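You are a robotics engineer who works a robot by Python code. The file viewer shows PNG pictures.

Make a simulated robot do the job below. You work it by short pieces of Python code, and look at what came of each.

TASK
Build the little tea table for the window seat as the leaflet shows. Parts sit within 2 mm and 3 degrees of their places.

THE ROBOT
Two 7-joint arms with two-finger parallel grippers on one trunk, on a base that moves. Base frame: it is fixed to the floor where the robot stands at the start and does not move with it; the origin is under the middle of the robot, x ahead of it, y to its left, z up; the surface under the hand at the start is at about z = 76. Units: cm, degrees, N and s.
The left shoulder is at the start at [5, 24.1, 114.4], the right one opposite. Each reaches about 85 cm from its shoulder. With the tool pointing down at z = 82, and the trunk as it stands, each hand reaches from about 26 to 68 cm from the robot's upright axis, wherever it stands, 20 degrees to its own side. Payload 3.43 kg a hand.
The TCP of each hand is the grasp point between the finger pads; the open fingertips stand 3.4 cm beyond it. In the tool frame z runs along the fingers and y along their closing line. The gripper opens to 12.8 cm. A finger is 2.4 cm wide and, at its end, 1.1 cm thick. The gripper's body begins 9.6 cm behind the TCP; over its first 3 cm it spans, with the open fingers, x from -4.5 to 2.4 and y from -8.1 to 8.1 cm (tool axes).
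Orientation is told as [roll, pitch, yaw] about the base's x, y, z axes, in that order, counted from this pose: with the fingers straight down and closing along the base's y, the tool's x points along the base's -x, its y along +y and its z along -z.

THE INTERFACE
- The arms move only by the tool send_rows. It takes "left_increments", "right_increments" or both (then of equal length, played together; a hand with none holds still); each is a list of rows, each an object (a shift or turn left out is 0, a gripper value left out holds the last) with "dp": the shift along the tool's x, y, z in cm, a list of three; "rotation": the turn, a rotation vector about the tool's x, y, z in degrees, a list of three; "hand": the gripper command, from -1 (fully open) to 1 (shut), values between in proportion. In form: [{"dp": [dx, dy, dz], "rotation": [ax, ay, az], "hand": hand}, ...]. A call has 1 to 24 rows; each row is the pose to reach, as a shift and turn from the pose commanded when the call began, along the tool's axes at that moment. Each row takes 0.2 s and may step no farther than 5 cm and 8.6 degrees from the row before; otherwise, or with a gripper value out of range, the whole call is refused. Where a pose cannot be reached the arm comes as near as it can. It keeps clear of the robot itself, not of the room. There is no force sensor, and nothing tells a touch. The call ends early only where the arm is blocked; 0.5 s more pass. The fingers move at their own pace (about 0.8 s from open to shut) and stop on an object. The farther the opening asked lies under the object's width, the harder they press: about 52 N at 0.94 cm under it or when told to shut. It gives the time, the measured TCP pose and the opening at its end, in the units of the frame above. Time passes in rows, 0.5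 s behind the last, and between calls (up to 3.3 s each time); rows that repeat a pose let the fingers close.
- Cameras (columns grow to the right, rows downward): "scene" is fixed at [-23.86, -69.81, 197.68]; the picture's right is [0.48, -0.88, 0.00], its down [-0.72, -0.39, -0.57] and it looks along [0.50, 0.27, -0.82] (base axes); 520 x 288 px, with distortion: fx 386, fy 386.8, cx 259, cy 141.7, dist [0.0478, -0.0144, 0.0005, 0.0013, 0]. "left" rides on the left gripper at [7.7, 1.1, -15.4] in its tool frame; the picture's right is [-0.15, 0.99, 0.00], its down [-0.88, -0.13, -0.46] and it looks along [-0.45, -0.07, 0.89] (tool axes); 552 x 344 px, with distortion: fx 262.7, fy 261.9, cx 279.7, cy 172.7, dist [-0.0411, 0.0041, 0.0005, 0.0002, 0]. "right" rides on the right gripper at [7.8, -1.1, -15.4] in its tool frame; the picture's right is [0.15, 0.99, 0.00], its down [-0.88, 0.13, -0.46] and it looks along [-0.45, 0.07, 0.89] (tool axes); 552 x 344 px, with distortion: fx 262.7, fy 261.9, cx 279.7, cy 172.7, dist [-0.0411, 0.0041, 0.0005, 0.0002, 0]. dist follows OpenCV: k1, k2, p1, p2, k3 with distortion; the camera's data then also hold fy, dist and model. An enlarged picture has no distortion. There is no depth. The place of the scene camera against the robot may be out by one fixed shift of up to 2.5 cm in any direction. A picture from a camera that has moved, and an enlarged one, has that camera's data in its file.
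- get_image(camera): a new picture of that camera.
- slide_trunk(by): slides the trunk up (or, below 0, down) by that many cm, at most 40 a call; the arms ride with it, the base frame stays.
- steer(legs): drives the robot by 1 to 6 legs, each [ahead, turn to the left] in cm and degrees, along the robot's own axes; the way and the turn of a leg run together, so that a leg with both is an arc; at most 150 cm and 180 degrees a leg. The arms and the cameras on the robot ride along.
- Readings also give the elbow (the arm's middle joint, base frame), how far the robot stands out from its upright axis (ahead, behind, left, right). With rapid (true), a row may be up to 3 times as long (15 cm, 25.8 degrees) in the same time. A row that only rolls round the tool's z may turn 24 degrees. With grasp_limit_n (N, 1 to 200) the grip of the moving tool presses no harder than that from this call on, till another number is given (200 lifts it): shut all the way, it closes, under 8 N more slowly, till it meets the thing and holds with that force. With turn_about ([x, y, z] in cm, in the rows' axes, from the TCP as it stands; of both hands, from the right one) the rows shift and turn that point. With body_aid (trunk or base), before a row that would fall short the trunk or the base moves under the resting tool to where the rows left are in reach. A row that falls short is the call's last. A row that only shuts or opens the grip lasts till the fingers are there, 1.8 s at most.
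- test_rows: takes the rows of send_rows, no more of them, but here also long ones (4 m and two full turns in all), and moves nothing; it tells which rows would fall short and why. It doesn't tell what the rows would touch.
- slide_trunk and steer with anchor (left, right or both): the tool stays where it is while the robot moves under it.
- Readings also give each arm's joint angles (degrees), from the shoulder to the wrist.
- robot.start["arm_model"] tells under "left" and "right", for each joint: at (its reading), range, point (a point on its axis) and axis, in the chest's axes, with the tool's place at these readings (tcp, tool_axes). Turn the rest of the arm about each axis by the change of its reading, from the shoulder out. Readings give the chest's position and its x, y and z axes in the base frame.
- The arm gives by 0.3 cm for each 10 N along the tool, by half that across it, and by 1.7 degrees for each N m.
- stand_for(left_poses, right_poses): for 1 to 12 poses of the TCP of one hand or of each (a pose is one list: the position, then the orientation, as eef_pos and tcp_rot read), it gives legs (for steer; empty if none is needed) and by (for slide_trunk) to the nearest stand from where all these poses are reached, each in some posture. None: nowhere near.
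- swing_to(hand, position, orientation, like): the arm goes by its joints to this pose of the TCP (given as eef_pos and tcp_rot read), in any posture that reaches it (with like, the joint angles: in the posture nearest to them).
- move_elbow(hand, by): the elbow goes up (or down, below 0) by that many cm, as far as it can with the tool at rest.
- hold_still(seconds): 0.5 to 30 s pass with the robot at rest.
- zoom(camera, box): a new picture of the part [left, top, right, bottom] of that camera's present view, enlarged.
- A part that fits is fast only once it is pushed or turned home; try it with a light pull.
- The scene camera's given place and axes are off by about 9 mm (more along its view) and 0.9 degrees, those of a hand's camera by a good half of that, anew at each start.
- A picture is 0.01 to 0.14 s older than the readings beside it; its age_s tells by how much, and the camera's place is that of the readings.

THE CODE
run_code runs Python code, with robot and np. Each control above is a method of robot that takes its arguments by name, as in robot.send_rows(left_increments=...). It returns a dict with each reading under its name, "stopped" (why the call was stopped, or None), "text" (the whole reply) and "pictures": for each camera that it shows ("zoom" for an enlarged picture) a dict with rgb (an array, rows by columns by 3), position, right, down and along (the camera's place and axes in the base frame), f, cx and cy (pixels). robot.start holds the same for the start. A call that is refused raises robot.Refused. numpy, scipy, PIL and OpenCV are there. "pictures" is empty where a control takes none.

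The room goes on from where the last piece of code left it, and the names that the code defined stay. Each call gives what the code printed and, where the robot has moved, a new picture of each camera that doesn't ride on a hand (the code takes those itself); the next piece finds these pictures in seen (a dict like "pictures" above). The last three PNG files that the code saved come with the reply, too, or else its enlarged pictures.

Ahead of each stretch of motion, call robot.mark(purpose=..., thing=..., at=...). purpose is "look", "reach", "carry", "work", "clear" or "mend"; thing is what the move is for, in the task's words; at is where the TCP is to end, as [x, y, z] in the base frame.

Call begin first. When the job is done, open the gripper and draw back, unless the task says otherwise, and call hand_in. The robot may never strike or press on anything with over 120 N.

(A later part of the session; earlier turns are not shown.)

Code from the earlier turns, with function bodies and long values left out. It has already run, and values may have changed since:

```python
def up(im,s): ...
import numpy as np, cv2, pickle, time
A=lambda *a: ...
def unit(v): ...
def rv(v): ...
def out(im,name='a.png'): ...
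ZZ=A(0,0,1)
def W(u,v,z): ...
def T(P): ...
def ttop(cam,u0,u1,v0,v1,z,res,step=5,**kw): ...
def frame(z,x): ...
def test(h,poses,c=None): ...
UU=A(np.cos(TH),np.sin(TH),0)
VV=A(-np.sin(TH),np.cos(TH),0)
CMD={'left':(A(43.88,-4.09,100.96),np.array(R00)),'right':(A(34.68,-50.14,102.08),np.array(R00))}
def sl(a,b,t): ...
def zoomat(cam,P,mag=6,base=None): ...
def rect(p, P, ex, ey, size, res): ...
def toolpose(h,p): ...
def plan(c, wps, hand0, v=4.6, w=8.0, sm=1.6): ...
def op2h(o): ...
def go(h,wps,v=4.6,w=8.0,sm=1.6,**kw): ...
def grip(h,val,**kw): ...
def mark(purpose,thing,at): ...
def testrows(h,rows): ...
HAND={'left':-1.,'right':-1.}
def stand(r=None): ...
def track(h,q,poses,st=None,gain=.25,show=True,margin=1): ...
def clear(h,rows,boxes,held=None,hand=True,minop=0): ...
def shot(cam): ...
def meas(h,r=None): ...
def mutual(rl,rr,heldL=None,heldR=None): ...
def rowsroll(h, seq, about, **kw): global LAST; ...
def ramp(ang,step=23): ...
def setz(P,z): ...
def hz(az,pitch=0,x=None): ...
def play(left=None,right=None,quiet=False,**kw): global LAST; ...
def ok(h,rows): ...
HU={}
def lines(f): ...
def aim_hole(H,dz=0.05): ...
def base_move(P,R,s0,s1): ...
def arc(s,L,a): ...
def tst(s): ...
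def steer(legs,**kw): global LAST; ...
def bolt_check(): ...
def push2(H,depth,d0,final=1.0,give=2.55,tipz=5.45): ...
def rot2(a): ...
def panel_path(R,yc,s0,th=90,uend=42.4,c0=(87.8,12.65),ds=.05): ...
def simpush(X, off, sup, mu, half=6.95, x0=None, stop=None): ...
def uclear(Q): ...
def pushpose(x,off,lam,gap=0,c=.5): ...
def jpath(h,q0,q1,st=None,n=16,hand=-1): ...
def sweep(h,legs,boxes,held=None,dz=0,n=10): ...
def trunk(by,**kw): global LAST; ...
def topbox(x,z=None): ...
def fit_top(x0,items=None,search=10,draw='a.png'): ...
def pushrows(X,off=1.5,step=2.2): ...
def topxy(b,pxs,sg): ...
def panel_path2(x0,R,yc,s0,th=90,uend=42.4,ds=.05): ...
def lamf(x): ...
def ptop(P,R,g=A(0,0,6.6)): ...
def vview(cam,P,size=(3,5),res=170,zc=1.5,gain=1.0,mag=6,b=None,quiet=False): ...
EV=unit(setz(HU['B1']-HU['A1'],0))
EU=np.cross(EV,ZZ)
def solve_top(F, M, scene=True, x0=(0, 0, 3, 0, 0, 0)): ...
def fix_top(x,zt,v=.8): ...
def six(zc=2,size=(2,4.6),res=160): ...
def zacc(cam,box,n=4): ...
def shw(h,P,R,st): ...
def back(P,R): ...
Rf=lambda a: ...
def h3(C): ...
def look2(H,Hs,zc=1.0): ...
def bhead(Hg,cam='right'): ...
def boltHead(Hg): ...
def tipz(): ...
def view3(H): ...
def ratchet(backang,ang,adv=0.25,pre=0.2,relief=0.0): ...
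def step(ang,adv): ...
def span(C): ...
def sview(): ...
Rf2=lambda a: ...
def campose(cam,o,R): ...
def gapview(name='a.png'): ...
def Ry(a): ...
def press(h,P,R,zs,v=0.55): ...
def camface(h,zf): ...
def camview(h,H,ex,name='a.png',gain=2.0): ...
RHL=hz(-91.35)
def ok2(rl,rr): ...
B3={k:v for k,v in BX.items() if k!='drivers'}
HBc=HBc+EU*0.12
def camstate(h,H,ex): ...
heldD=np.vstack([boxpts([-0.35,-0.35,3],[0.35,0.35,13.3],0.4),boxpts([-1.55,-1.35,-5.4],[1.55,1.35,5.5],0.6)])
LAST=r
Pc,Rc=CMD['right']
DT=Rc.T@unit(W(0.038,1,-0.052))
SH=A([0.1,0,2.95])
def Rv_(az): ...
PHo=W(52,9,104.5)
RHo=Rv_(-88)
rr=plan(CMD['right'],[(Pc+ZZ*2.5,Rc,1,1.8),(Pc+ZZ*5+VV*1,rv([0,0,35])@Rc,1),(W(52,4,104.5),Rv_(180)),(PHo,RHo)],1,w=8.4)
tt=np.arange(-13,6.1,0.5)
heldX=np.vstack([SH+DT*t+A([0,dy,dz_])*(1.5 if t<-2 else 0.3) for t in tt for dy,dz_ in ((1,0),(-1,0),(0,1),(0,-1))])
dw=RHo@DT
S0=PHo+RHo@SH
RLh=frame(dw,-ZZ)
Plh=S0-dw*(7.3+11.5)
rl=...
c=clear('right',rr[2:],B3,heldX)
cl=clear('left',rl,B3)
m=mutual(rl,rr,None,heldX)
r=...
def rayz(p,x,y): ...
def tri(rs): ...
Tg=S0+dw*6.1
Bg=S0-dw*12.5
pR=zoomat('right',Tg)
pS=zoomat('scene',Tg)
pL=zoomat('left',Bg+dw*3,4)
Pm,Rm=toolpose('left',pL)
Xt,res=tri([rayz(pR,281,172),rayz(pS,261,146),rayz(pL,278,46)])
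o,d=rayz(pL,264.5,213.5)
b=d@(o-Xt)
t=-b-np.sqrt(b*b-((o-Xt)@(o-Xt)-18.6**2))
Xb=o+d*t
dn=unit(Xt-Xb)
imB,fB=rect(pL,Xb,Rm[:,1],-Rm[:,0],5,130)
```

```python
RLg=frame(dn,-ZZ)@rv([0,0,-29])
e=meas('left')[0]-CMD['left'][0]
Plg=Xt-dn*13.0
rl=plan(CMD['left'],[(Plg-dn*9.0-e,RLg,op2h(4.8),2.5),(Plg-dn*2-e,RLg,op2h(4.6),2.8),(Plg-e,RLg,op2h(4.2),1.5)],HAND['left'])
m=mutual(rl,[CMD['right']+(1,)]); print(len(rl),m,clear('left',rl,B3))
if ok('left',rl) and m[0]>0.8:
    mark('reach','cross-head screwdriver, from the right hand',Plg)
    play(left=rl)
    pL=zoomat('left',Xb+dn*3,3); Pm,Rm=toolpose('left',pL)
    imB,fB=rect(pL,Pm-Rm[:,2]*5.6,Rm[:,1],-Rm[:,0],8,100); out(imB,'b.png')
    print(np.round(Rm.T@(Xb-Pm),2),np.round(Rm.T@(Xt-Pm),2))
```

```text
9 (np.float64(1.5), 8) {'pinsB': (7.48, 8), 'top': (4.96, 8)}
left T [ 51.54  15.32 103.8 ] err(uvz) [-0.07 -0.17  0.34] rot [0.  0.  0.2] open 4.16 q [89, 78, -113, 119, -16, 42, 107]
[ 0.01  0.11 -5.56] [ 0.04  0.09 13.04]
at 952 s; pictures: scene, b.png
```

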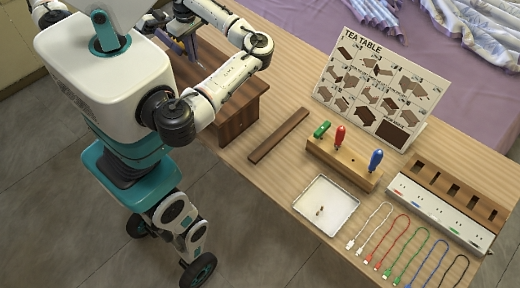

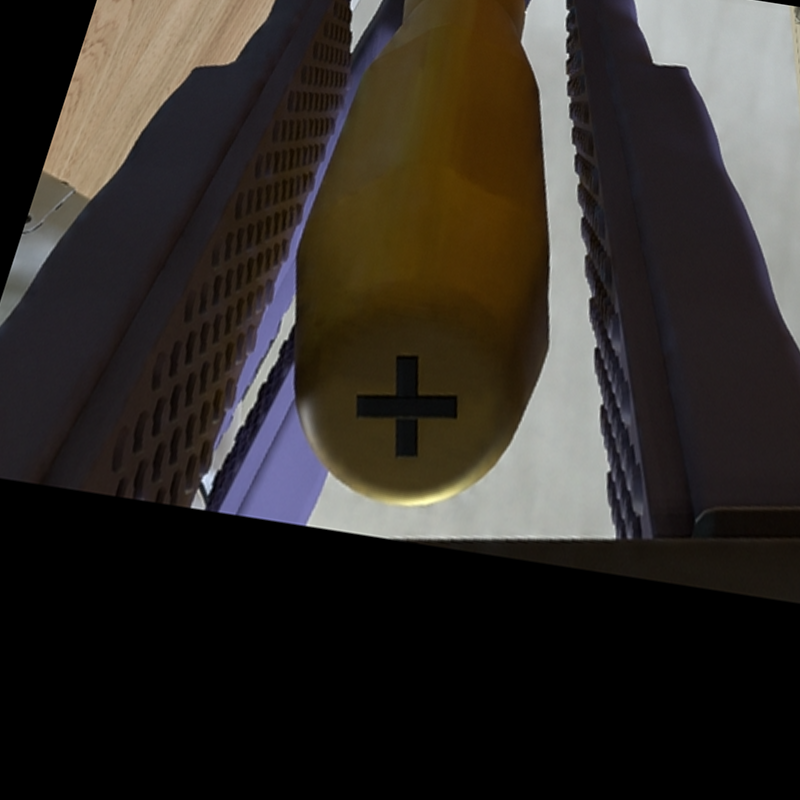

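```python
r=grip('left',1)
if 2.4<r['left_opening']<3.0:
    grip('right',op2h(2.5),quiet=True)
    Pc,Rc=CMD['right']; Pl_,Rl_=CMD['left']
    RB=frame(-ZZ,-EV)
    Pbr=setz(HU['A1']-EV*(3.465+1.2+1.2),96.9+7)
    rr=plan(CMD['right'],[(Pc+ZZ*2.6-VV*0.8,Rc,None,2.2),(Pc+ZZ*3.2-VV*9,RB,0.8),(Pbr,RB,1,3.5)],HAND['right'])
    TIPL=A([0,0,13.0])
    Pst=HBc+EV*(13.0+3.8)+ZZ*(7-0.3)
    rl=[CMD['left']+(1,)]*2+plan(CMD['left'],[(Pl_+EV*12,sl(Rl_,RHL,0.5),1),(Pst+ZZ*1,RHL,1),(Pst,RHL,1,2)],1)
    c=clear('left',[(p,R,op2h(2.7)) for p,R,_ in rl],B3,heldD); cr=clear('right',rr,B3); print(len(rl),len(rr),c,cr)
    if ok2(rl,rr) and min(v[0] for v in c.values())>0.9:
        mark('carry','cross-head screwdriver, to the left cam lock',Pst-ZZ*7)
        play(left=rl,right=rr)
        print(clear('left',[(CMD['left'][0]-ZZ*d,RHL,op2h(2.7)) for d in range(9)],B3,heldD),clear('right',[(CMD['right'][0]-ZZ*d,RB,1) for d in range(9)],B3))
        r=shot('left'); out(up(r['rgb'],2),'a.png')
```

```text
left T [ 51.59  15.34 103.79] err(uvz) [-0.02 -0.15  0.33] rot [0.  0.  0.2] open 2.68 q [89, 78, -113, 119, -16, 42, 107]
10 10 {'B': (5.22, 9), 'pinsB': (4.53, 8), 'top': (2.29, 9)} {'pinsA': (7.04, 8), 'top': (5.68, 9)}
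left T [53.67 39.88 97.74] err(uvz) [-0.32 -0.14  0.34] rot [-0.1  0.  -0. ] open 2.67 q [67, 66, -115, 51, 9, 108, 47]
right T [ 52.69 -16.55 103.95] err(uvz) [0.09 0.03 0.05] rot [0.1 0.1 0.4] open 0.0 q [90, 49, -81, 123, 95, -97, -14]
{'B': (3.47, 4), 'pinsB': (3.79, 5), 'table': (3.21, 8), 'top': (0.93, 3)} {'A': (3.73, 8), 'pinsA': (4.04, 8), 'top': (1.19, 8)}
at 956 s; pictures: scene, a.png
```

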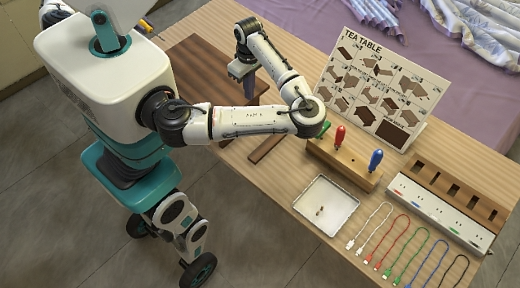

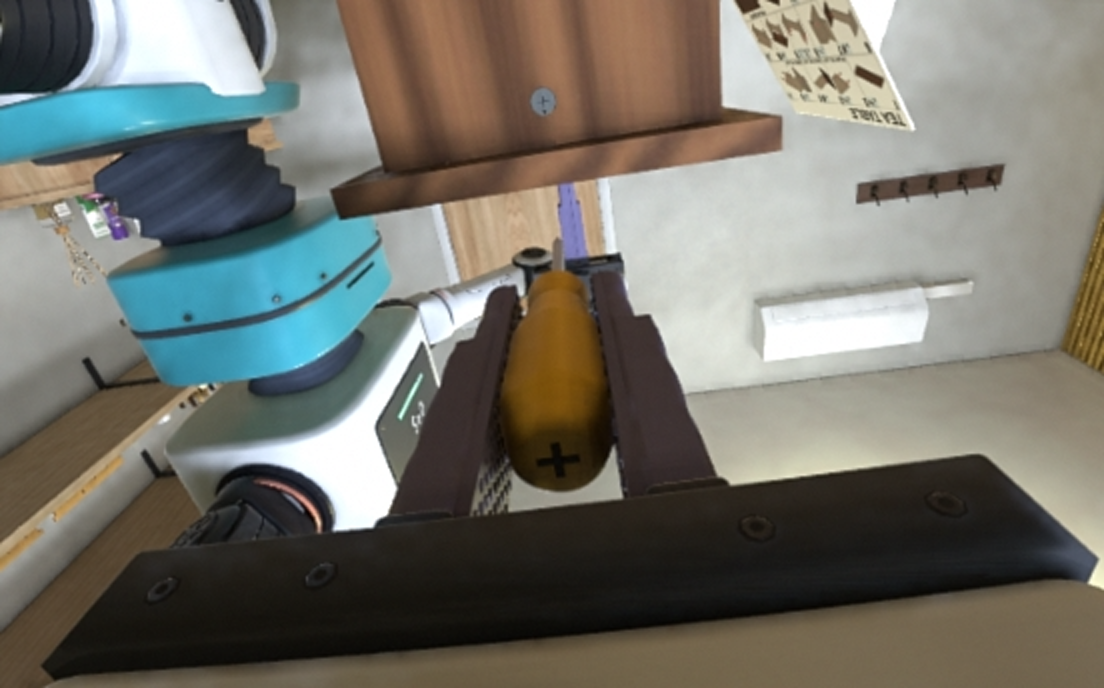

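```python
trunk(-7)
print(np.round(T(CMD['left'][0]),2),np.round(T(CMD['right'][0]),2))
Pm,Rm=camview('left',HBc,-EU,'a.png',gain=1.1)
Q=Pm+Rm[:,2]*13.0
p=zoomat('left',Q); Pm,Rm=toolpose('left',p); im,f=rect(p,Pm+Rm[:,2]*13.0,Rm[:,1],-Rm[:,0],2.4,200); out(np.clip(im*1.3,0,255).astype(np.uint8),'b.png')
```

```text
stopped None stand [15.9  1.2 -0. ] 116.2 L [53.9 40.  90.7] R [ 52.7 -16.5  96.9]
[53.89 39.96 90.69] [ 52.68 -16.52  96.87]
target in tool [-0.06  0.08 16.77]
at 957 s; pictures: scene, a.png, b.png
```

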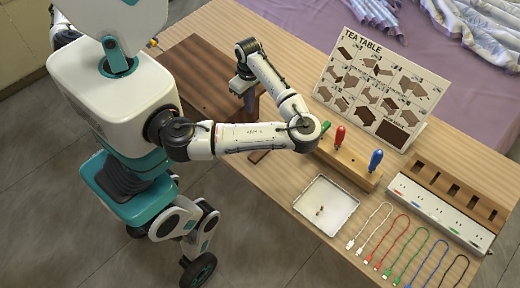

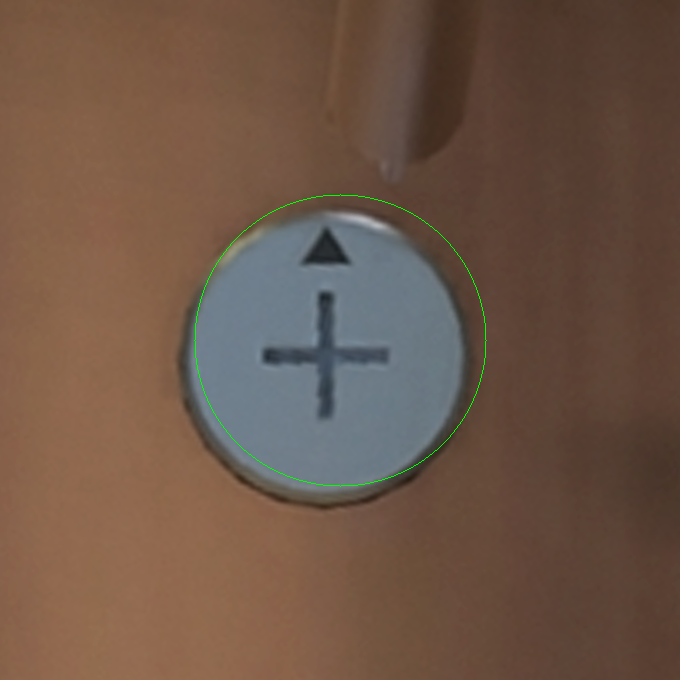

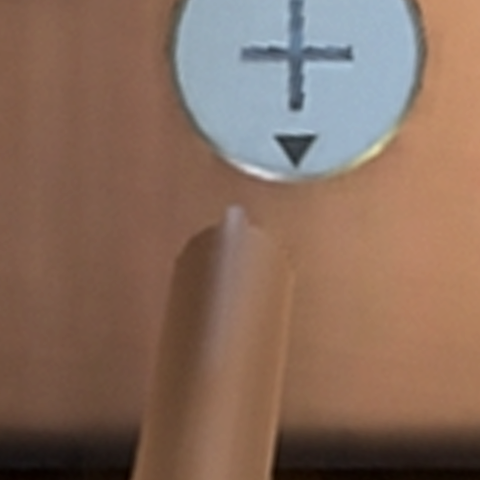

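```python
TIP=A([0.11,-0.025,13.0])
HB2=HBc+EU*0.07-ZZ*0.075
Pl_,Rl_=CMD['left']; Pc,Rc=CMD['right']
mv=Rm@A([-0.095,0.175,3.35])
rl=plan(CMD['left'],[(Pl_+mv+EV*0.8,Rl_,1,1.5),(Pl_+mv,Rl_,1,0.6)],1)
rr=plan(CMD['right'],[(Pc+EV*1.45,Rc,1,0.45)],1)
if ok2(rl,rr):
    mark('work','left cam lock',Pl_+mv)
    play(left=rl,right=rr)
    Pm,Rm=camview('left',HB2,-EU,'a.png',gain=1.2)
    out(ttop('right',48,57,-18,-11,94.0,80,step=1),'b.png')
```

```text
left T [53.88 36.6  91.06] err(uvz) [-0.1  -0.    0.27] rot [0. 0. 0.] open 2.67 q [68, 68, -113, 61, 7, 100, 47]
right T [ 52.64 -15.45  96.81] err(uvz) [-0.07 -0.38 -0.06] rot [-0.7  0.2  0. ] open 0.0 q [90, 46, -82, 122, 95, -98, -12]
target in tool [ 0.24  0.1  13.4 ]
at 959 s; pictures: scene, a.png, b.png
```

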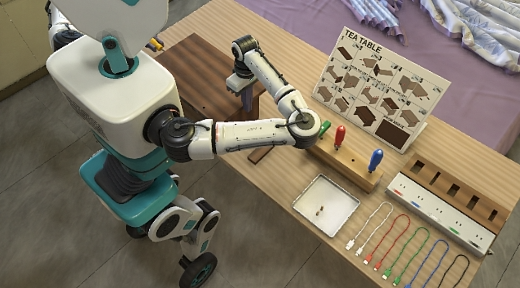

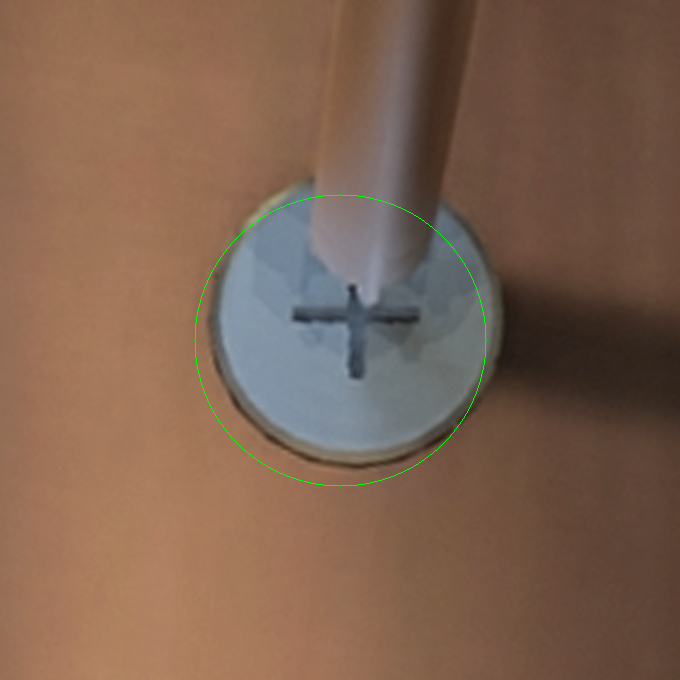

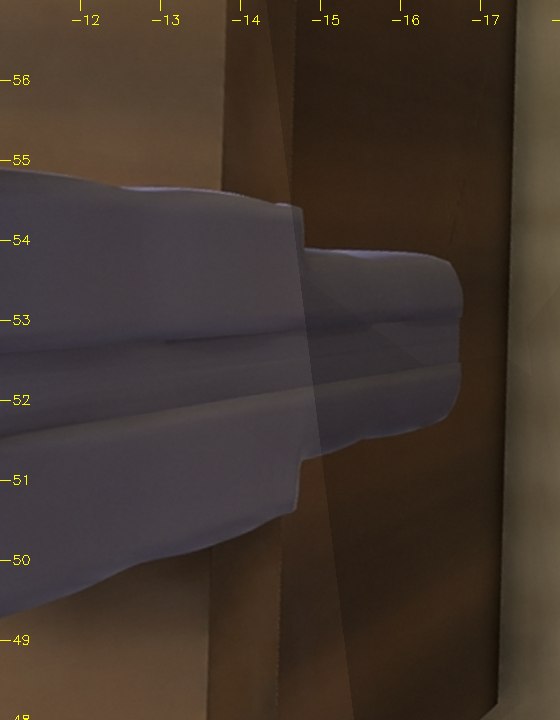

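```python
Pl_,Rl_=CMD['left']; Pc,Rc=CMD['right']
rl=plan(CMD['left'],[(Pl_+EU*0.05-EV*0.3,Rl_,1,0.3),(Pl_+EU*0.05-EV*1.5,Rl_,1,0.35)],1)
rr=[CMD['right']+(1,)]*2+plan(CMD['right'],[(Pc+EV*0.4,Rc,1,0.2)],1)
play(left=rl,right=rr)
im,tw=camstate('left',HB2,-EU); ims=[im]
Pl_,Rl_=CMD['left']
rows=[(Pl_,Rl_@rv([0,0,a]),op2h(2.7)) for a in range(10,196,10)]
c=clear('left',[(p+EV*0.9,R,h) for p,R,h in rows],B3); print(c,testrows('left',rows))
out(np.hstack(ims),'a.png')
```

```text
left T [53.87 36.17 90.92] err(uvz) [-0.13  1.06  0.13] rot [0.5 0.  0.1] open 2.67 q [68, 70, -113, 63, 7, 98, 48]
right T [ 52.63 -15.42  96.82] err(uvz) [-0.09 -0.75 -0.05] rot [-1.3  0.3 -0.2] open 0.0 q [90, 45, -82, 122, 95, -98, -12]
left give 1.06 tip v [53.57 23.18 90.66] twist [-0.24  0.53 -0.04] q [  68.   70. -113.   63.    7.   98.   48.] open 2.67
{'table': (4.46, 0), 'top': (6.82, 11)} every row is in reach
at 960 s; pictures: scene, a.png
```

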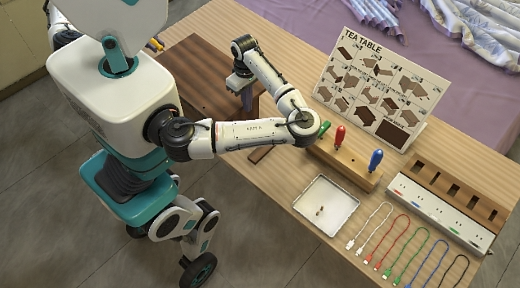

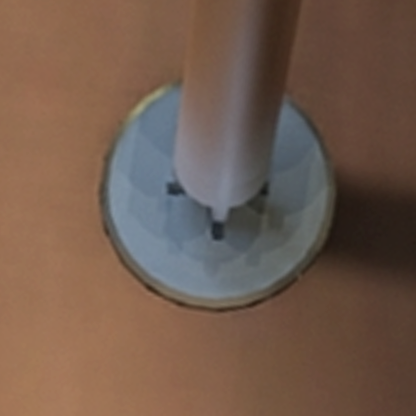

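```python
mark('work','left cam lock, turned',CMD['left'][0])
r=rowsroll('left',[(ZZ*0,160*k) for k in ramp(160,20)],TIP); tot=160; print(tot,end=' ')
im,tw=camstate('left',HB2,-EU); ims=[im]
rl=plan(CMD['left'],[(CMD['left'][0]-EV*0.4,None,1,0.3)],1); rr=plan(CMD['right'],[(CMD['right'][0]+EV*0.3,None,1,0.25)],1)
play(left=rl,right=rr,quiet=True)
for a_ in (14,6,6):
    r=rowsroll('left',[(ZZ*0,a_/2),(ZZ*0,a_)],TIP); tot+=a_; print(tot,end=' ')
    im,tw=camstate('left',HB2,-EU); ims.append(im)
    if tw<-1.7: break
out(np.hstack(ims),'a.png')
```

```text
160 left give 0.98 tip v [53.67 23.1  90.9 ] twist [ 0.29 -0.06 -0.1 ] q [  50.   70.  -86.   62.   -2.   98. -107.] open 2.67
174 left give 1.43 tip v [53.6  23.14 90.84] twist [ 0.33 -0.08 -0.48] q [  51.   70.  -88.   62.   -1.   98. -120.] open 2.67
180 left give 1.46 tip v [53.57 23.17 90.89] twist [ 0.18  0.04 -1.31] q [  50.   70.  -87.   62.   -2.   98. -125.] open 2.67
186 left give 1.45 tip v [53.64 23.16 90.83] twist [ 0.44  0.02 -1.87] q [  49.   70.  -86.   62.   -2.   98. -131.] open 2.68
at 966 s; pictures: scene, a.png
```

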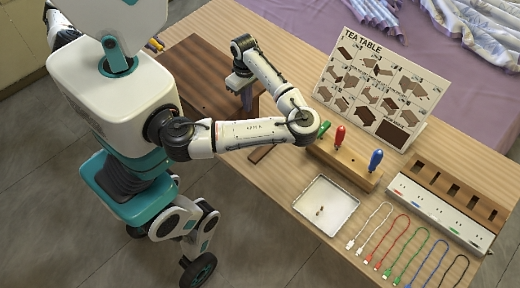

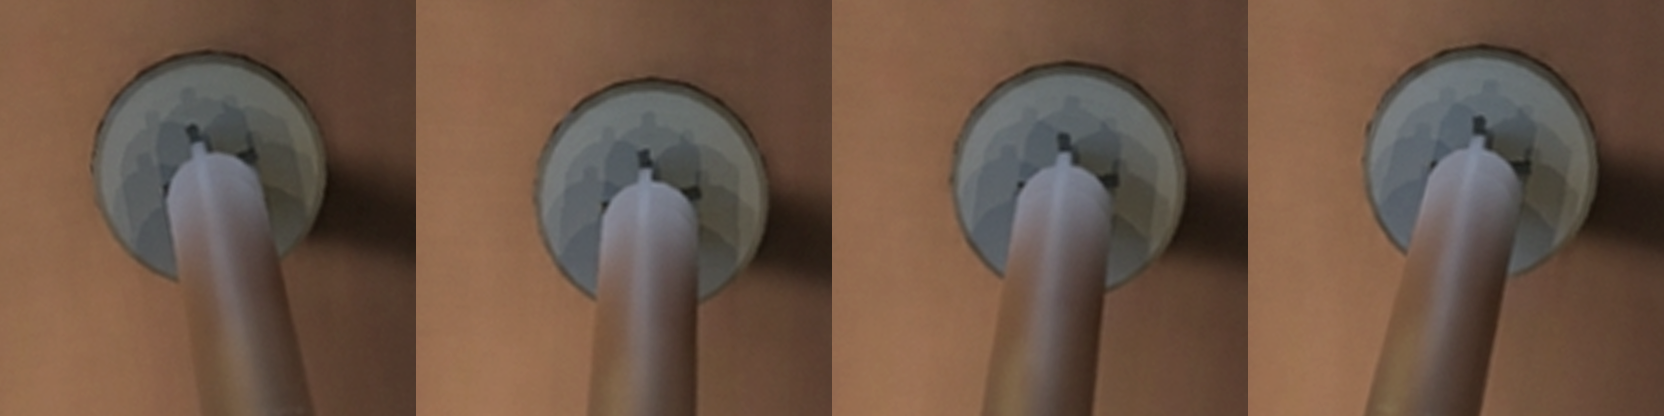

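```python
st=stand(); qL=LAST['left_joint angles']; qR=LAST['right_joint angles']
Pl_,Rl_=CMD['left']; Pc,Rc=CMD['right']
RLh=hz(-90,58,ZZ)          # camera on the upper side
G=W(52,3,103.5)           # grip point on the shaft
dL=RLh[:,2]; PLh=G-dL*(13.0-6.3)
RRh=hz(90,52,ZZ); PRh=G-RRh[:,2]*2.7
print(np.round(T(PLh),1),np.round(T(PRh),1),np.round(RRh.T@dL,2))
for nm,RR_ in (('up',RLh),('down',hz(-90,58))):
    w=[(Pl_+EV*6,Rl_),(W(53.5,37,102),sl(Rl_,RR_,.4)),(PLh,RR_)]
    print(nm,test('left',w)[:200]); res=track('left',qL,w,st)
HY=W(66.55,-51.87,82.75)
DT=RRh.T@dL; GT=A([0,0,2.7])
for az in (25,40,55):
    RK=hz(az,20,ZZ); PK=HY+ZZ*1.35-RK@GT
    w=[(Pc+ZZ*5-EV*2,Rc),(W(50,-14,106),hz(90,70,-UU)),(PRh-RRh[:,2]*4,RRh),(PRh,RRh),(W(54,-20,108),hz(75,35,ZZ)),(W(60,-45,106),hz(az+10,22,ZZ)),(PK+ZZ*8,RK),(PK,RK)]
    print(az,np.round(RK@DT,2),test('right',w)[:200]); res=track('right',qR,w,st)
```

```text
[ 52.    6.6 109.2] [ 52.    1.3 105.6] [-0.94  0.    0.34]
up every row is in reach
[54 41 91] [  50   65  -84   47   -3  110 -132] elb [16 51 -9] 
[ 54  37 102] [  68   88  -76   87  -23   88 -102] elb [ 8 55 -1] 
[ 52   7 109] [ 97  46 -72 119 -66  76 -13] elb [28 45  4] 
down left hand would fall short: row 2, 3 (row 2: joint 6, 7 at its end (1 is at the shoulder); short by 1.1 cm and 7.0 degrees; another posture of the arm reaches the last pose; with body_aid the robot lo
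[54 41 91] [  50   65  -84   47   -3  110 -132] elb [16 51 -9] 
[ 54  37 102] [  74   66  -79   63  -28  114 -171] elb [19 52 -4] ERR 2.6
[ 52   7 109] [  63   22  -29  119  -88  113 -171] elb [ 32  35 -12] ERR 7.2
25 [ 0. -0. -1.] right hand would fall short: row 8 (row 8: joint 1, 3 at its end (1 is at the shoulder); short by 4.0 cm and 0.0 degrees; another posture of the arm reaches the last pose; with body_aid the robot look
[ 53 -16 102] [  96   47  -79  120  102 -101  -14] elb [ 27 -45   3] 
[ 50 -14 106] [104  59 -81 125 116 -84  69] elb [ 22 -50   5] 
[ 52  -1 109] [109  46 -89 120 119 -59 162] elb [ 27 -45   7] 
[ 52   1 106] [107  42 -93 121 114 -54 166] elb [ 28 -43   7] 
[ 54 -20 108] [ 99  89 -88 123 135 -58 131] elb [  8 -55   0] 
[ 60 -45 106] [ 99 110 -99 104 145 -45 114] elb [ -3 -54  -2] 
[ 64 -53  93] [ 131  104 -146   83  163  -37   85] elb [  1 -55  -5] ERR 1.9
[ 64 -53  85] [ 144  111 -146   79  163  -39   75] elb [  1 -54  -9] ERR 19.3
40 [ 0. -0. -1.] right hand would fall short: row 7, 8 (row 7: joint 3, 5 at its end (1 is at the shoulder); short by 5.2 cm and 5.0 degrees; another posture of the arm reaches the last pose; with body_aid the robot l
[ 53 -16 102] [  96   47  -79  120  102 -101  -14] elb [ 27 -45   3] 
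[ 50 -14 106] [104  59 -81 125 116 -84  69] elb [ 22 -50   5] 
[ 52  -1 109] [109  46 -89 120 119 -59 162] elb [ 27 -45   7] 
[ 52   1 106] [107  42 -93 121 114 -54 166] elb [ 28 -43   7] 
[ 54 -20 108] [ 99  89 -88 123 135 -58 131] elb [  8 -55   0] 
[ 60 -45 106] [ 97 101 -98  89 155 -64 100] elb [  1 -55  -1] 
[ 65 -54  93] [  73   86 -104   58  163  -65   70] elb [  9 -55  -2] ERR 14.2
[ 65 -54  85] [ 17  71 -35  49 163 -66  71] elb [ 10 -53 -10] ERR 1.1
55 [ 0.  0. -1.] right hand would fall short: row 8 (row 8: the arm is stretched; short by 4.8 cm and 0.0 degrees; the last pose is in reach with the trunk moved by -5.0 cm; with body_aid the robot looks for a place f
[ 53 -16 102] [  96   47  -79  120  102 -101  -14] elb [ 27 -45   3] 
[ 50 -14 106] [104  59 -81 125 116 -84  69] elb [ 22 -50   5] 
[ 52  -1 109] [109  46 -89 120 119 -59 162] elb [ 27 -45   7] 
[ 52   1 106] [107  42 -93 121 114 -54 166] elb [ 28 -43   7] 
[ 54 -20 108] [ 99  89 -88 123 135 -58 131] elb [  8 -55   0] 
[ 60 -45 106] [ 92  90 -95  72 159 -82  90] elb [  7 -55   0] 
[ 65 -54  93] [ 57  66 -69  25 162 -93  72] elb [ 17 -52  -7] 
[ 65 -54  85] [ 47  59 -57  18 155 -93  66] elb [ 18 -50 -11] ERR 2.0
at 966 s; pictures: scene
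```

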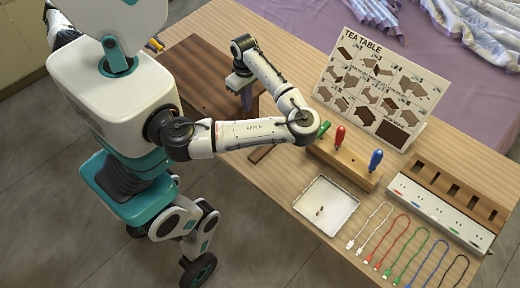

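```python
lean=24
RRh=frame(-ZZ,-VV); G=W(52,6,102.0); GT=A([0,0,2.75]); PRh=G-RRh@GT
RLh=hz(-90,lean,ZZ); dL=RLh[:,2]; PLh=G-dL*(13.0-6.3); DT=RRh.T@dL; print(np.round(DT,2),np.round(T(PLh),1))
w=[(Pl_+EV*6,Rl_),(W(53.5,38,100),sl(Rl_,RLh,.5)),(PLh,RLh)]
print(test('left',w)[:200]); res=track('left',qL,w,st)
for az in (0,-15,-30):
    RK=hz(az,lean); PK=HY+ZZ*1.45-RK@GT
    w=[(Pc+ZZ*5-EV*2,Rc),(PRh+ZZ*3,RRh),(PRh,RRh),(W(52,-18,106),hz(az+50,88)),(W(56,-35,106),hz(az,70)),(W(61,-48,105),hz(az,42)),(PK+ZZ*8,RK),(PK,RK)]
    print(az,np.round(RK@DT,2),test('right',w)[:200]); res=track('right',qR,w,st)
```

```text
[ 0.91 -0.    0.41] [ 52.   12.1 104.7]
every row is in reach
[54 41 91] [  50   65  -84   47   -3  110 -132] elb [16 51 -9] 
[ 54  38 100] [  61   84  -79   78  -13   92 -112] elb [10 55 -2] 
[ 52  12 105] [ 73  75 -75 124 -39  48 -64] elb [15 54 -2] 
0 [ 0. -0. -1.] right hand would fall short: row 8 (row 8: joint 3 at its end (1 is at the shoulder); short by 3.7 cm and 0.0 degrees; another posture of the arm reaches the last pose; with body_aid the robot looks f
[ 53 -16 102] [  96   47  -79  120  102 -101  -14] elb [ 27 -45   3] 
[ 52   6 108] [108   5 -82  93 109 -99   0] elb [ 34 -25  10] 
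[ 52   6 105] [106   6 -85  95 107 -95   1] elb [ 35 -25   9] 
[ 52 -18 106] [111  52 -87 121 111 -98  21] elb [ 24 -47   8] 
[ 56 -35 106] [113  83 -89 124  92 -93  41] elb [ 10 -55   2] 
[ 61 -48 105] [107 106 -95 120  79 -56  17] elb [ -1 -54  -2] 
[ 64 -52  93] [ 113  108 -132  109   43   -9   36] elb [ -2 -54  -4] 
[ 64 -52  85] [ 134  114 -146  103   25   -5   43] elb [ -2 -53  -9] ERR 13.0
-15 [ 0. -0. -1.] every row is in reach
[ 53 -16 102] [  96   47  -79  120  102 -101  -14] elb [ 27 -45   3] 
[ 52   6 108] [108   5 -82  93 109 -99   0] elb [ 34 -25  10] 
[ 52   6 105] [106   6 -85  95 107 -95   1] elb [ 35 -25   9] 
[ 52 -18 106] [113  51 -89 121 111 -97  36] elb [ 24 -47   8] 
[ 56 -35 106] [115  80 -92 125  90 -96  60] elb [ 12 -54   3] 
[ 61 -48 105] [109 102 -97 126  63 -65  43] elb [  1 -55  -2] 
[ 64 -51  93] [ 105  102 -130  118   -2  -33   90] elb [  1 -55  -3] 
[ 64 -51  85] [  99   90 -143  110  -30  -38  126] elb [  7 -55  -1] 
-30 [ 0. -0. -1.] every row is in reach
[ 53 -16 102] [  96   47  -79  120  102 -101  -14] elb [ 27 -45   3] 
[ 52   6 108] [108   5 -82  93 109 -99   0] elb [ 34 -25  10] 
[ 52   6 105] [106   6 -85  95 107 -95   1] elb [ 35 -25   9] 
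[ 52 -18 106] [115  51 -92 121 111 -96  51] elb [ 24 -47   9] 
[ 56 -35 106] [ 119   76  -96  125   88 -100   77] elb [ 14 -54   4] 
[ 61 -48 105] [ 111   95 -100  128   52  -78   65] elb [  4 -55  -1] 
[ 64 -51  93] [  91   91 -119  122   -1  -59  104] elb [  6 -55  -1] 
[ 64 -51  85] [  79   82 -122  113  -14  -60  121] elb [ 11 -55  -2]
at 966 s; pictures: scene
```

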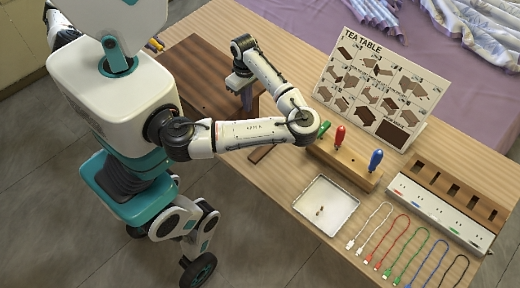

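```python
rl=plan(CMD['left'],[(Pl_+EV*1.6,Rl_@rv([0,0,-4]),1,0.8),(Pl_+EV*5.6,Rl_@rv([0,0,-6]),1,2.8)],1)
rr=plan(CMD['right'],[(Pc-EV*1.9,Rc,1,0.8),(Pc-EV*2.2+ZZ*3,Rc,1,2.5)],1)
if ok2(rl,rr):
    mark('clear','left cam lock',rl[-1][0])
    play(left=rl,right=rr,quiet=True)
    Pm,Rm=camview('left',HB2,-EU,'a.png',gain=1.2)
    Pl_,Rl_=CMD['left']; Pc,Rc=CMD['right']
    rl=plan(CMD['left'],[(W(53.8,41,99.5),sl(Rl_,RLh,.25),1,3.5),(W(53,28,105),sl(Rl_,RLh,.9)),(PLh-ZZ*0.2,RLh,1,3.5)],1)
    Ph=PRh+ZZ*4.0
    rr=plan(CMD['right'],[(W(52.5,-12,107),RRh,op2h(1.5),2.5),(Ph,RRh,op2h(2.4),2.2)],1)
    c=clear('left',[(p,R,op2h(2.7)) for p,R,_ in rl],B3,heldD); m=mutual([(p,R,op2h(2.7)) for p,R,_ in rl],rr,heldD,None); print(len(rl),len(rr),c,m)
    if ok2(rl,rr) and min(v[0] for v in c.values())>0.9 and m[0]>1.2:
        mark('carry','cross-head screwdriver, back to the right hand',PLh)
        play(left=rl,right=rr)
        r=shot('right'); out(up(r['rgb'],2),'b.png')
        p=zoomat('scene',G,5); out(up(p['rgb'],2),'c.png')
```

```text
target in tool [-0.17 -0.23 17.08]
12 13 {'B': (3.84, 0), 'pinsB': (4.23, 4), 'top': (1.41, 1)} (np.float64(1.2), 12)
at 968 s; pictures: scene, a.png
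```

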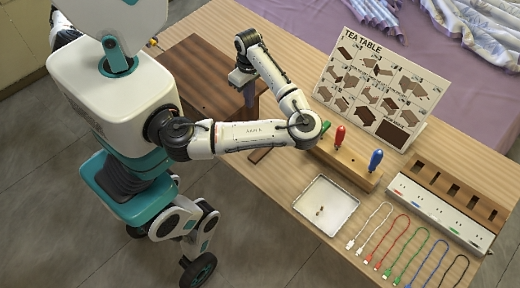

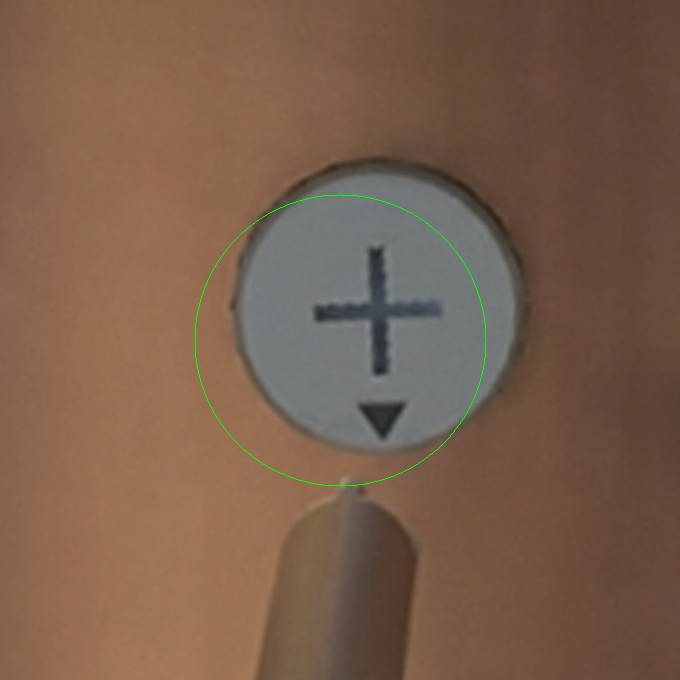

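```python
prof=[(-5.5,1.1),(-4,1.55),(1,1.55),(3.2,1.0),(4.1,1.2),(4.6,0.8),(4.65,0.3),(13,0.3)]
heldY=np.vstack([[np.interp(z,*zip(*prof))*np.cos(a),np.interp(z,*zip(*prof))*np.sin(a),z] for z in np.arange(-5.5,13.01,0.15) for a in np.linspace(0,2*np.pi,16,endpoint=False)])
PRh=G+dL*0.25-RRh@GT; Ph=PRh+ZZ*3.6-VV*1.0
for o_ in (2.0,0.65):
    print([mutual([(PLh,RLh,op2h(2.7))],[(Ph*(1-t)+PRh*t,RRh,op2h(o_))],heldY[heldY[:,2]<4.7],None)[0] for t in (0,.5,1)])
rr=plan(CMD['right'],[(W(52.5,-12,107),RRh,op2h(1.5),2.5),(Ph,RRh,op2h(2.4),2.2)],1)
m=mutual([(p,R,op2h(2.7)) for p,R,_ in rl],rr,heldY,None); print(m)
if ok2(rl,rr) and m[0]>1.2:
    mark('carry','cross-head screwdriver, back to the right hand',PLh)
    play(left=rl,right=rr)
    r=shot('right'); out(up(r['rgb'],2),'b.png')
    p=zoomat('scene',G,5); out(up(p['rgb'],2),'c.png')
```

```text
[np.float64(2.2), np.float64(1.3), np.float64(0.9)]
[np.float64(2.0), np.float64(1.2), np.float64(0.7)]
(np.float64(2.3), 12)
left T [ 51.99  11.96 104.77] err(uvz) [-0.01 -0.16  0.24] rot [-0.1  0.  -0.1] open 2.68 q [72, 75, -74, 124, -39, 48, -64]
right T [ 52.05   4.81 108.35] err(uvz) [0.05 0.04 0.1 ] rot [-0.3 -0.1 -0.1] open 2.38 q [108, 7, -80, 94, 108, -100, 1]
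at 971 s; pictures: scene, b.png, c.png
```

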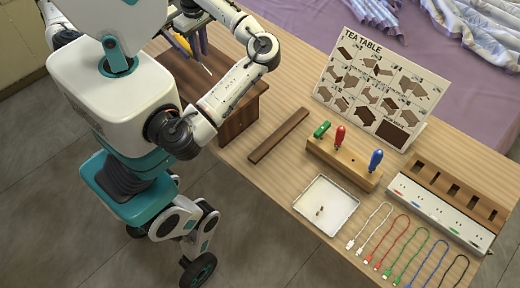

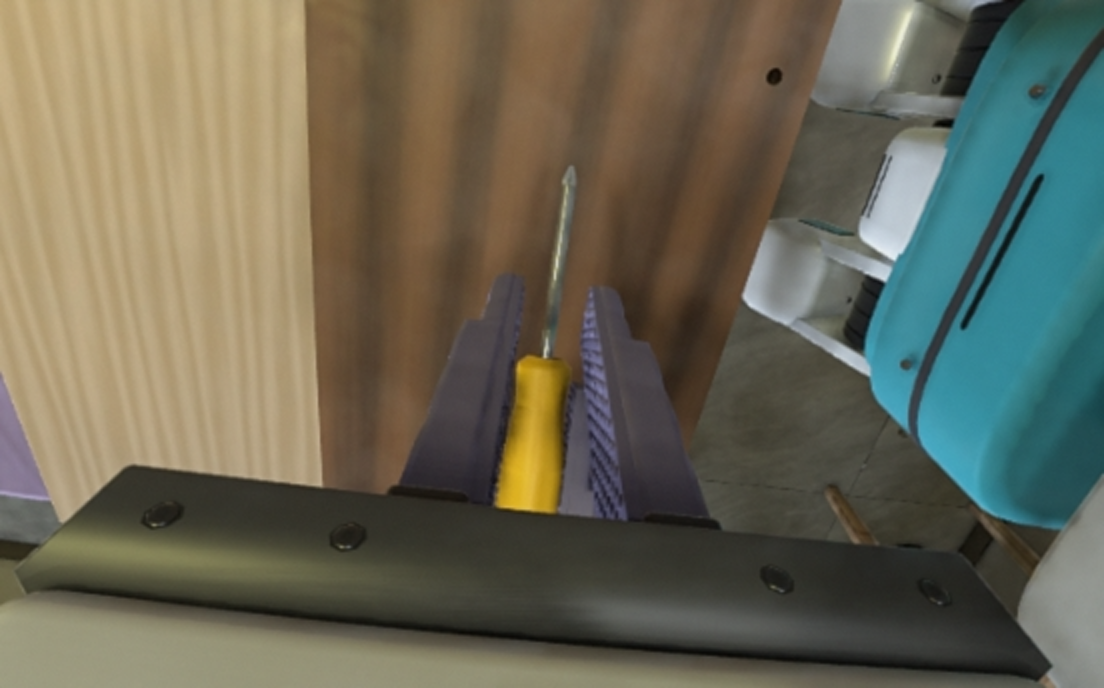

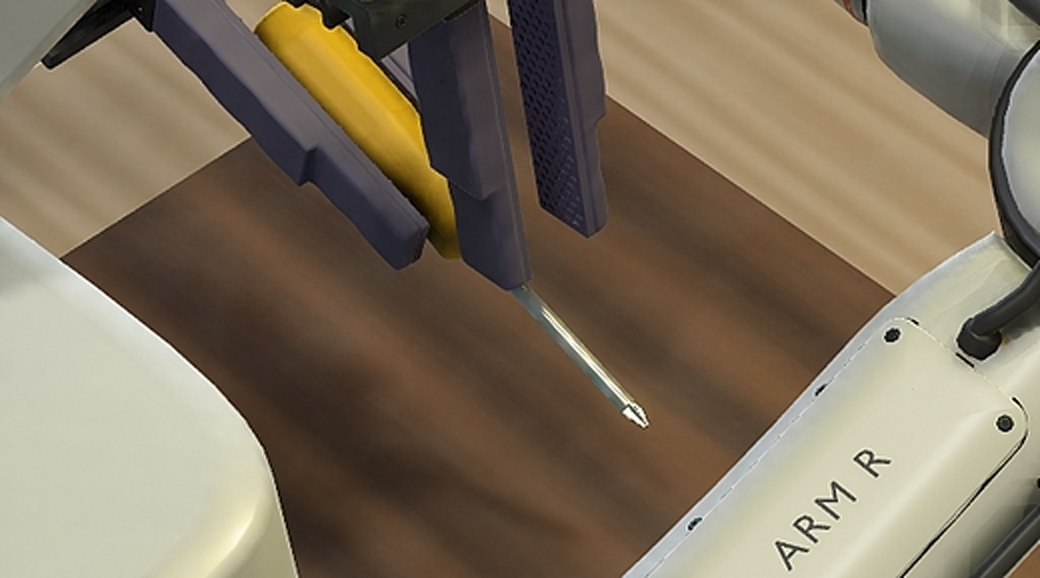

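```python
PLm,RLm=meas('left'); Xm=PLm+RLm@TIP
pR=zoomat('right',Xm); 
g=pR['rgb'].astype(int); 
Xt,res=tri([rayz(p,647/2,427/2),(A(r['position']),unit(A(r['along'])+A(r['right'])*((571/2-279.7)/262.7)*1.005+A(r['down'])*((166/2-172.7)/261.9)*1.005))])
print(np.round(T(Xt),2),res,np.round(T(Xm),2))
dL=RLm[:,2]; G=Xt-dL*6.3
e=meas('right')[0]-CMD['right'][0]
PRh=G-RRh@GT
if np.linalg.norm(Xt-Xm)<0.5:
    mark('reach','cross-head screwdriver, by its shaft',PRh)
    go('right',[(PRh-e+ZZ*1.2-VV*0.4,RRh,op2h(2.0),1.8),(PRh-e,RRh,op2h(1.8),0.9)])
    out(ttop('right',49,55,-1,9,102.0,100,step=1),'a.png')
    p=zoomat('scene',G,6); out(up(p['rgb'],2),'c.png')
```

```text
[52.09  0.29 99.16] [np.float64(0.04), np.float64(0.04)] [51.99  0.07 99.55]
right T [ 52.07   5.9  104.46] err(uvz) [ 0.09 -0.06  0.09] rot [-0.3 -0.2 -0.2] open 1.8 q [105, 5, -84, 95, 106, -96, 2]
at 973 s; pictures: scene, a.png, c.png
```

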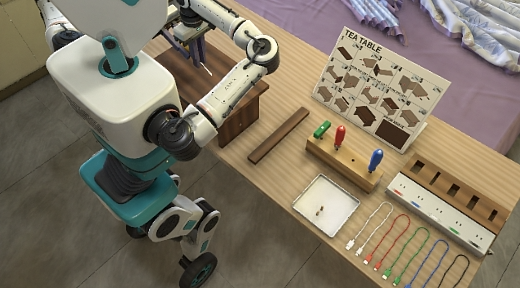

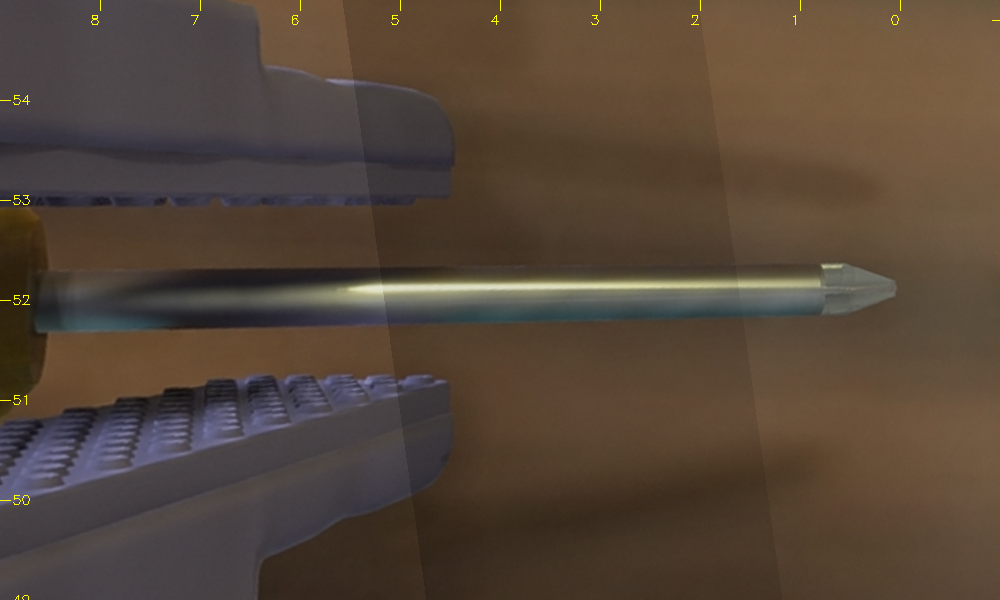

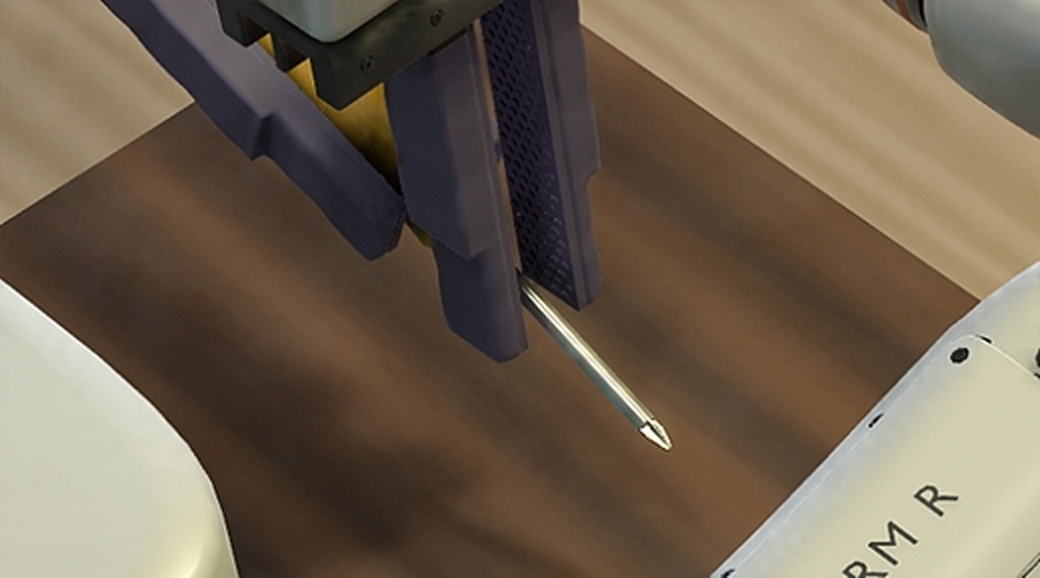

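```python
r=grip('right',1)
if 0.25<r['right_opening']<0.7:
    PLm,RLm=meas('left'); PRm,RRm=meas('right')
    Xt2=(Xt+Xm)/2; TR=RRm.T@(Xt2-PRm); DT=RRm.T@RLm[:,2]; print(np.round(TR,2),np.round(DT,3))
    heldR=(heldY-A([0,0,13.0]))@(RRm.T@RLm).T+TR
    grip('left',op2h(4.6),quiet=True)
    Pl_,Rl_=CMD['left']; Pc,Rc=CMD['right']
    az=-25; RK=hz(az,lean); w_=np.cross(RK@DT,-ZZ); RK=rv(np.degrees(w_))@RK
    PK=HY+ZZ*1.5-RK@TR; print(np.round(T(PK),1))
    rl=plan(CMD['left'],[(Pl_-dL*10.5,Rl_,None,3.5),(W(50,33,109),hz(-85,40,ZZ),op2h(3),3.5)],HAND['left'])
    rr=[CMD['right']+(1,)]*2+plan(CMD['right'],[(Pc+dL*2+ZZ*1.0,Rc,1,2),(W(52,-18,106),hz(az+50,88)),(W(55,-35,105),hz(az,70)),(W(58,-47,101),hz(az,42)),(PK+ZZ*3-UU*1.5,RK),(PK,RK,1,1.5)],1)
    c=clear('right',rr,B3,heldR); m=mutual(rl,rr,None,heldR); print(len(rl),len(rr),c,m,clear('left',rl,B3))
    if ok2(rl,rr) and min(v[0] for v in c.values())>0.9 and m[0]>0.5:
        mark('carry','cross-head screwdriver, back to the rack',PK)
        play(left=rl,right=rr)
        a,exa=vview('right',HY,size=(4,7),res=90,zc=1.5,gain=1.3)
        b,exb=vview('scene',HY,size=(4,7),res=90,zc=1.5,gain=1.3)
        out(np.hstack([a,b]),'a.png')
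        r=shot('right'); out(up(r['rgb'],2),'b.png')
```

```text
right T [ 52.05   5.9  104.44] err(uvz) [ 0.07 -0.05  0.07] rot [-0.3 -0.1 -0.2] open 0.45 q [105, 5, -84, 95, 106, -96, 2]
[ 5.77 -0.    5.11] [ 0.913 -0.002  0.409]
[ 64.5 -50.9  91.6]
8 27 {'A': (6.56, 6), 'pinsA': (5.51, 6), 'rack': (1.47, 26), 'Tkey': (4.92, 26), 'top': (4.06, 1), 'red': (2.25, 26), 'blue': (3.63, 24)} (np.float64(0.7), 1) {'top': (7.56, 0)}
left T [ 50.03  32.98 109.13] err(uvz) [ 0.03 -0.02  0.13] rot [ 0.  -0.3  0.3] open 3.0 q [78, 96, -63, 110, -37, 84, -67]
right T [ 64.42 -50.87  91.8 ] err(uvz) [-0.03  0.04  0.2 ] rot [-0.1  0.3 -0.2] open 0.45 q [92, 93, -122, 120, -5, -50, 104]
right right of picture = [-0.38 -0.93  0.  ] elev 22.5
scene right of picture = [ 0.29 -0.96  0.  ] elev 55.7
at 981 s; pictures: scene, a.png, b.png
```

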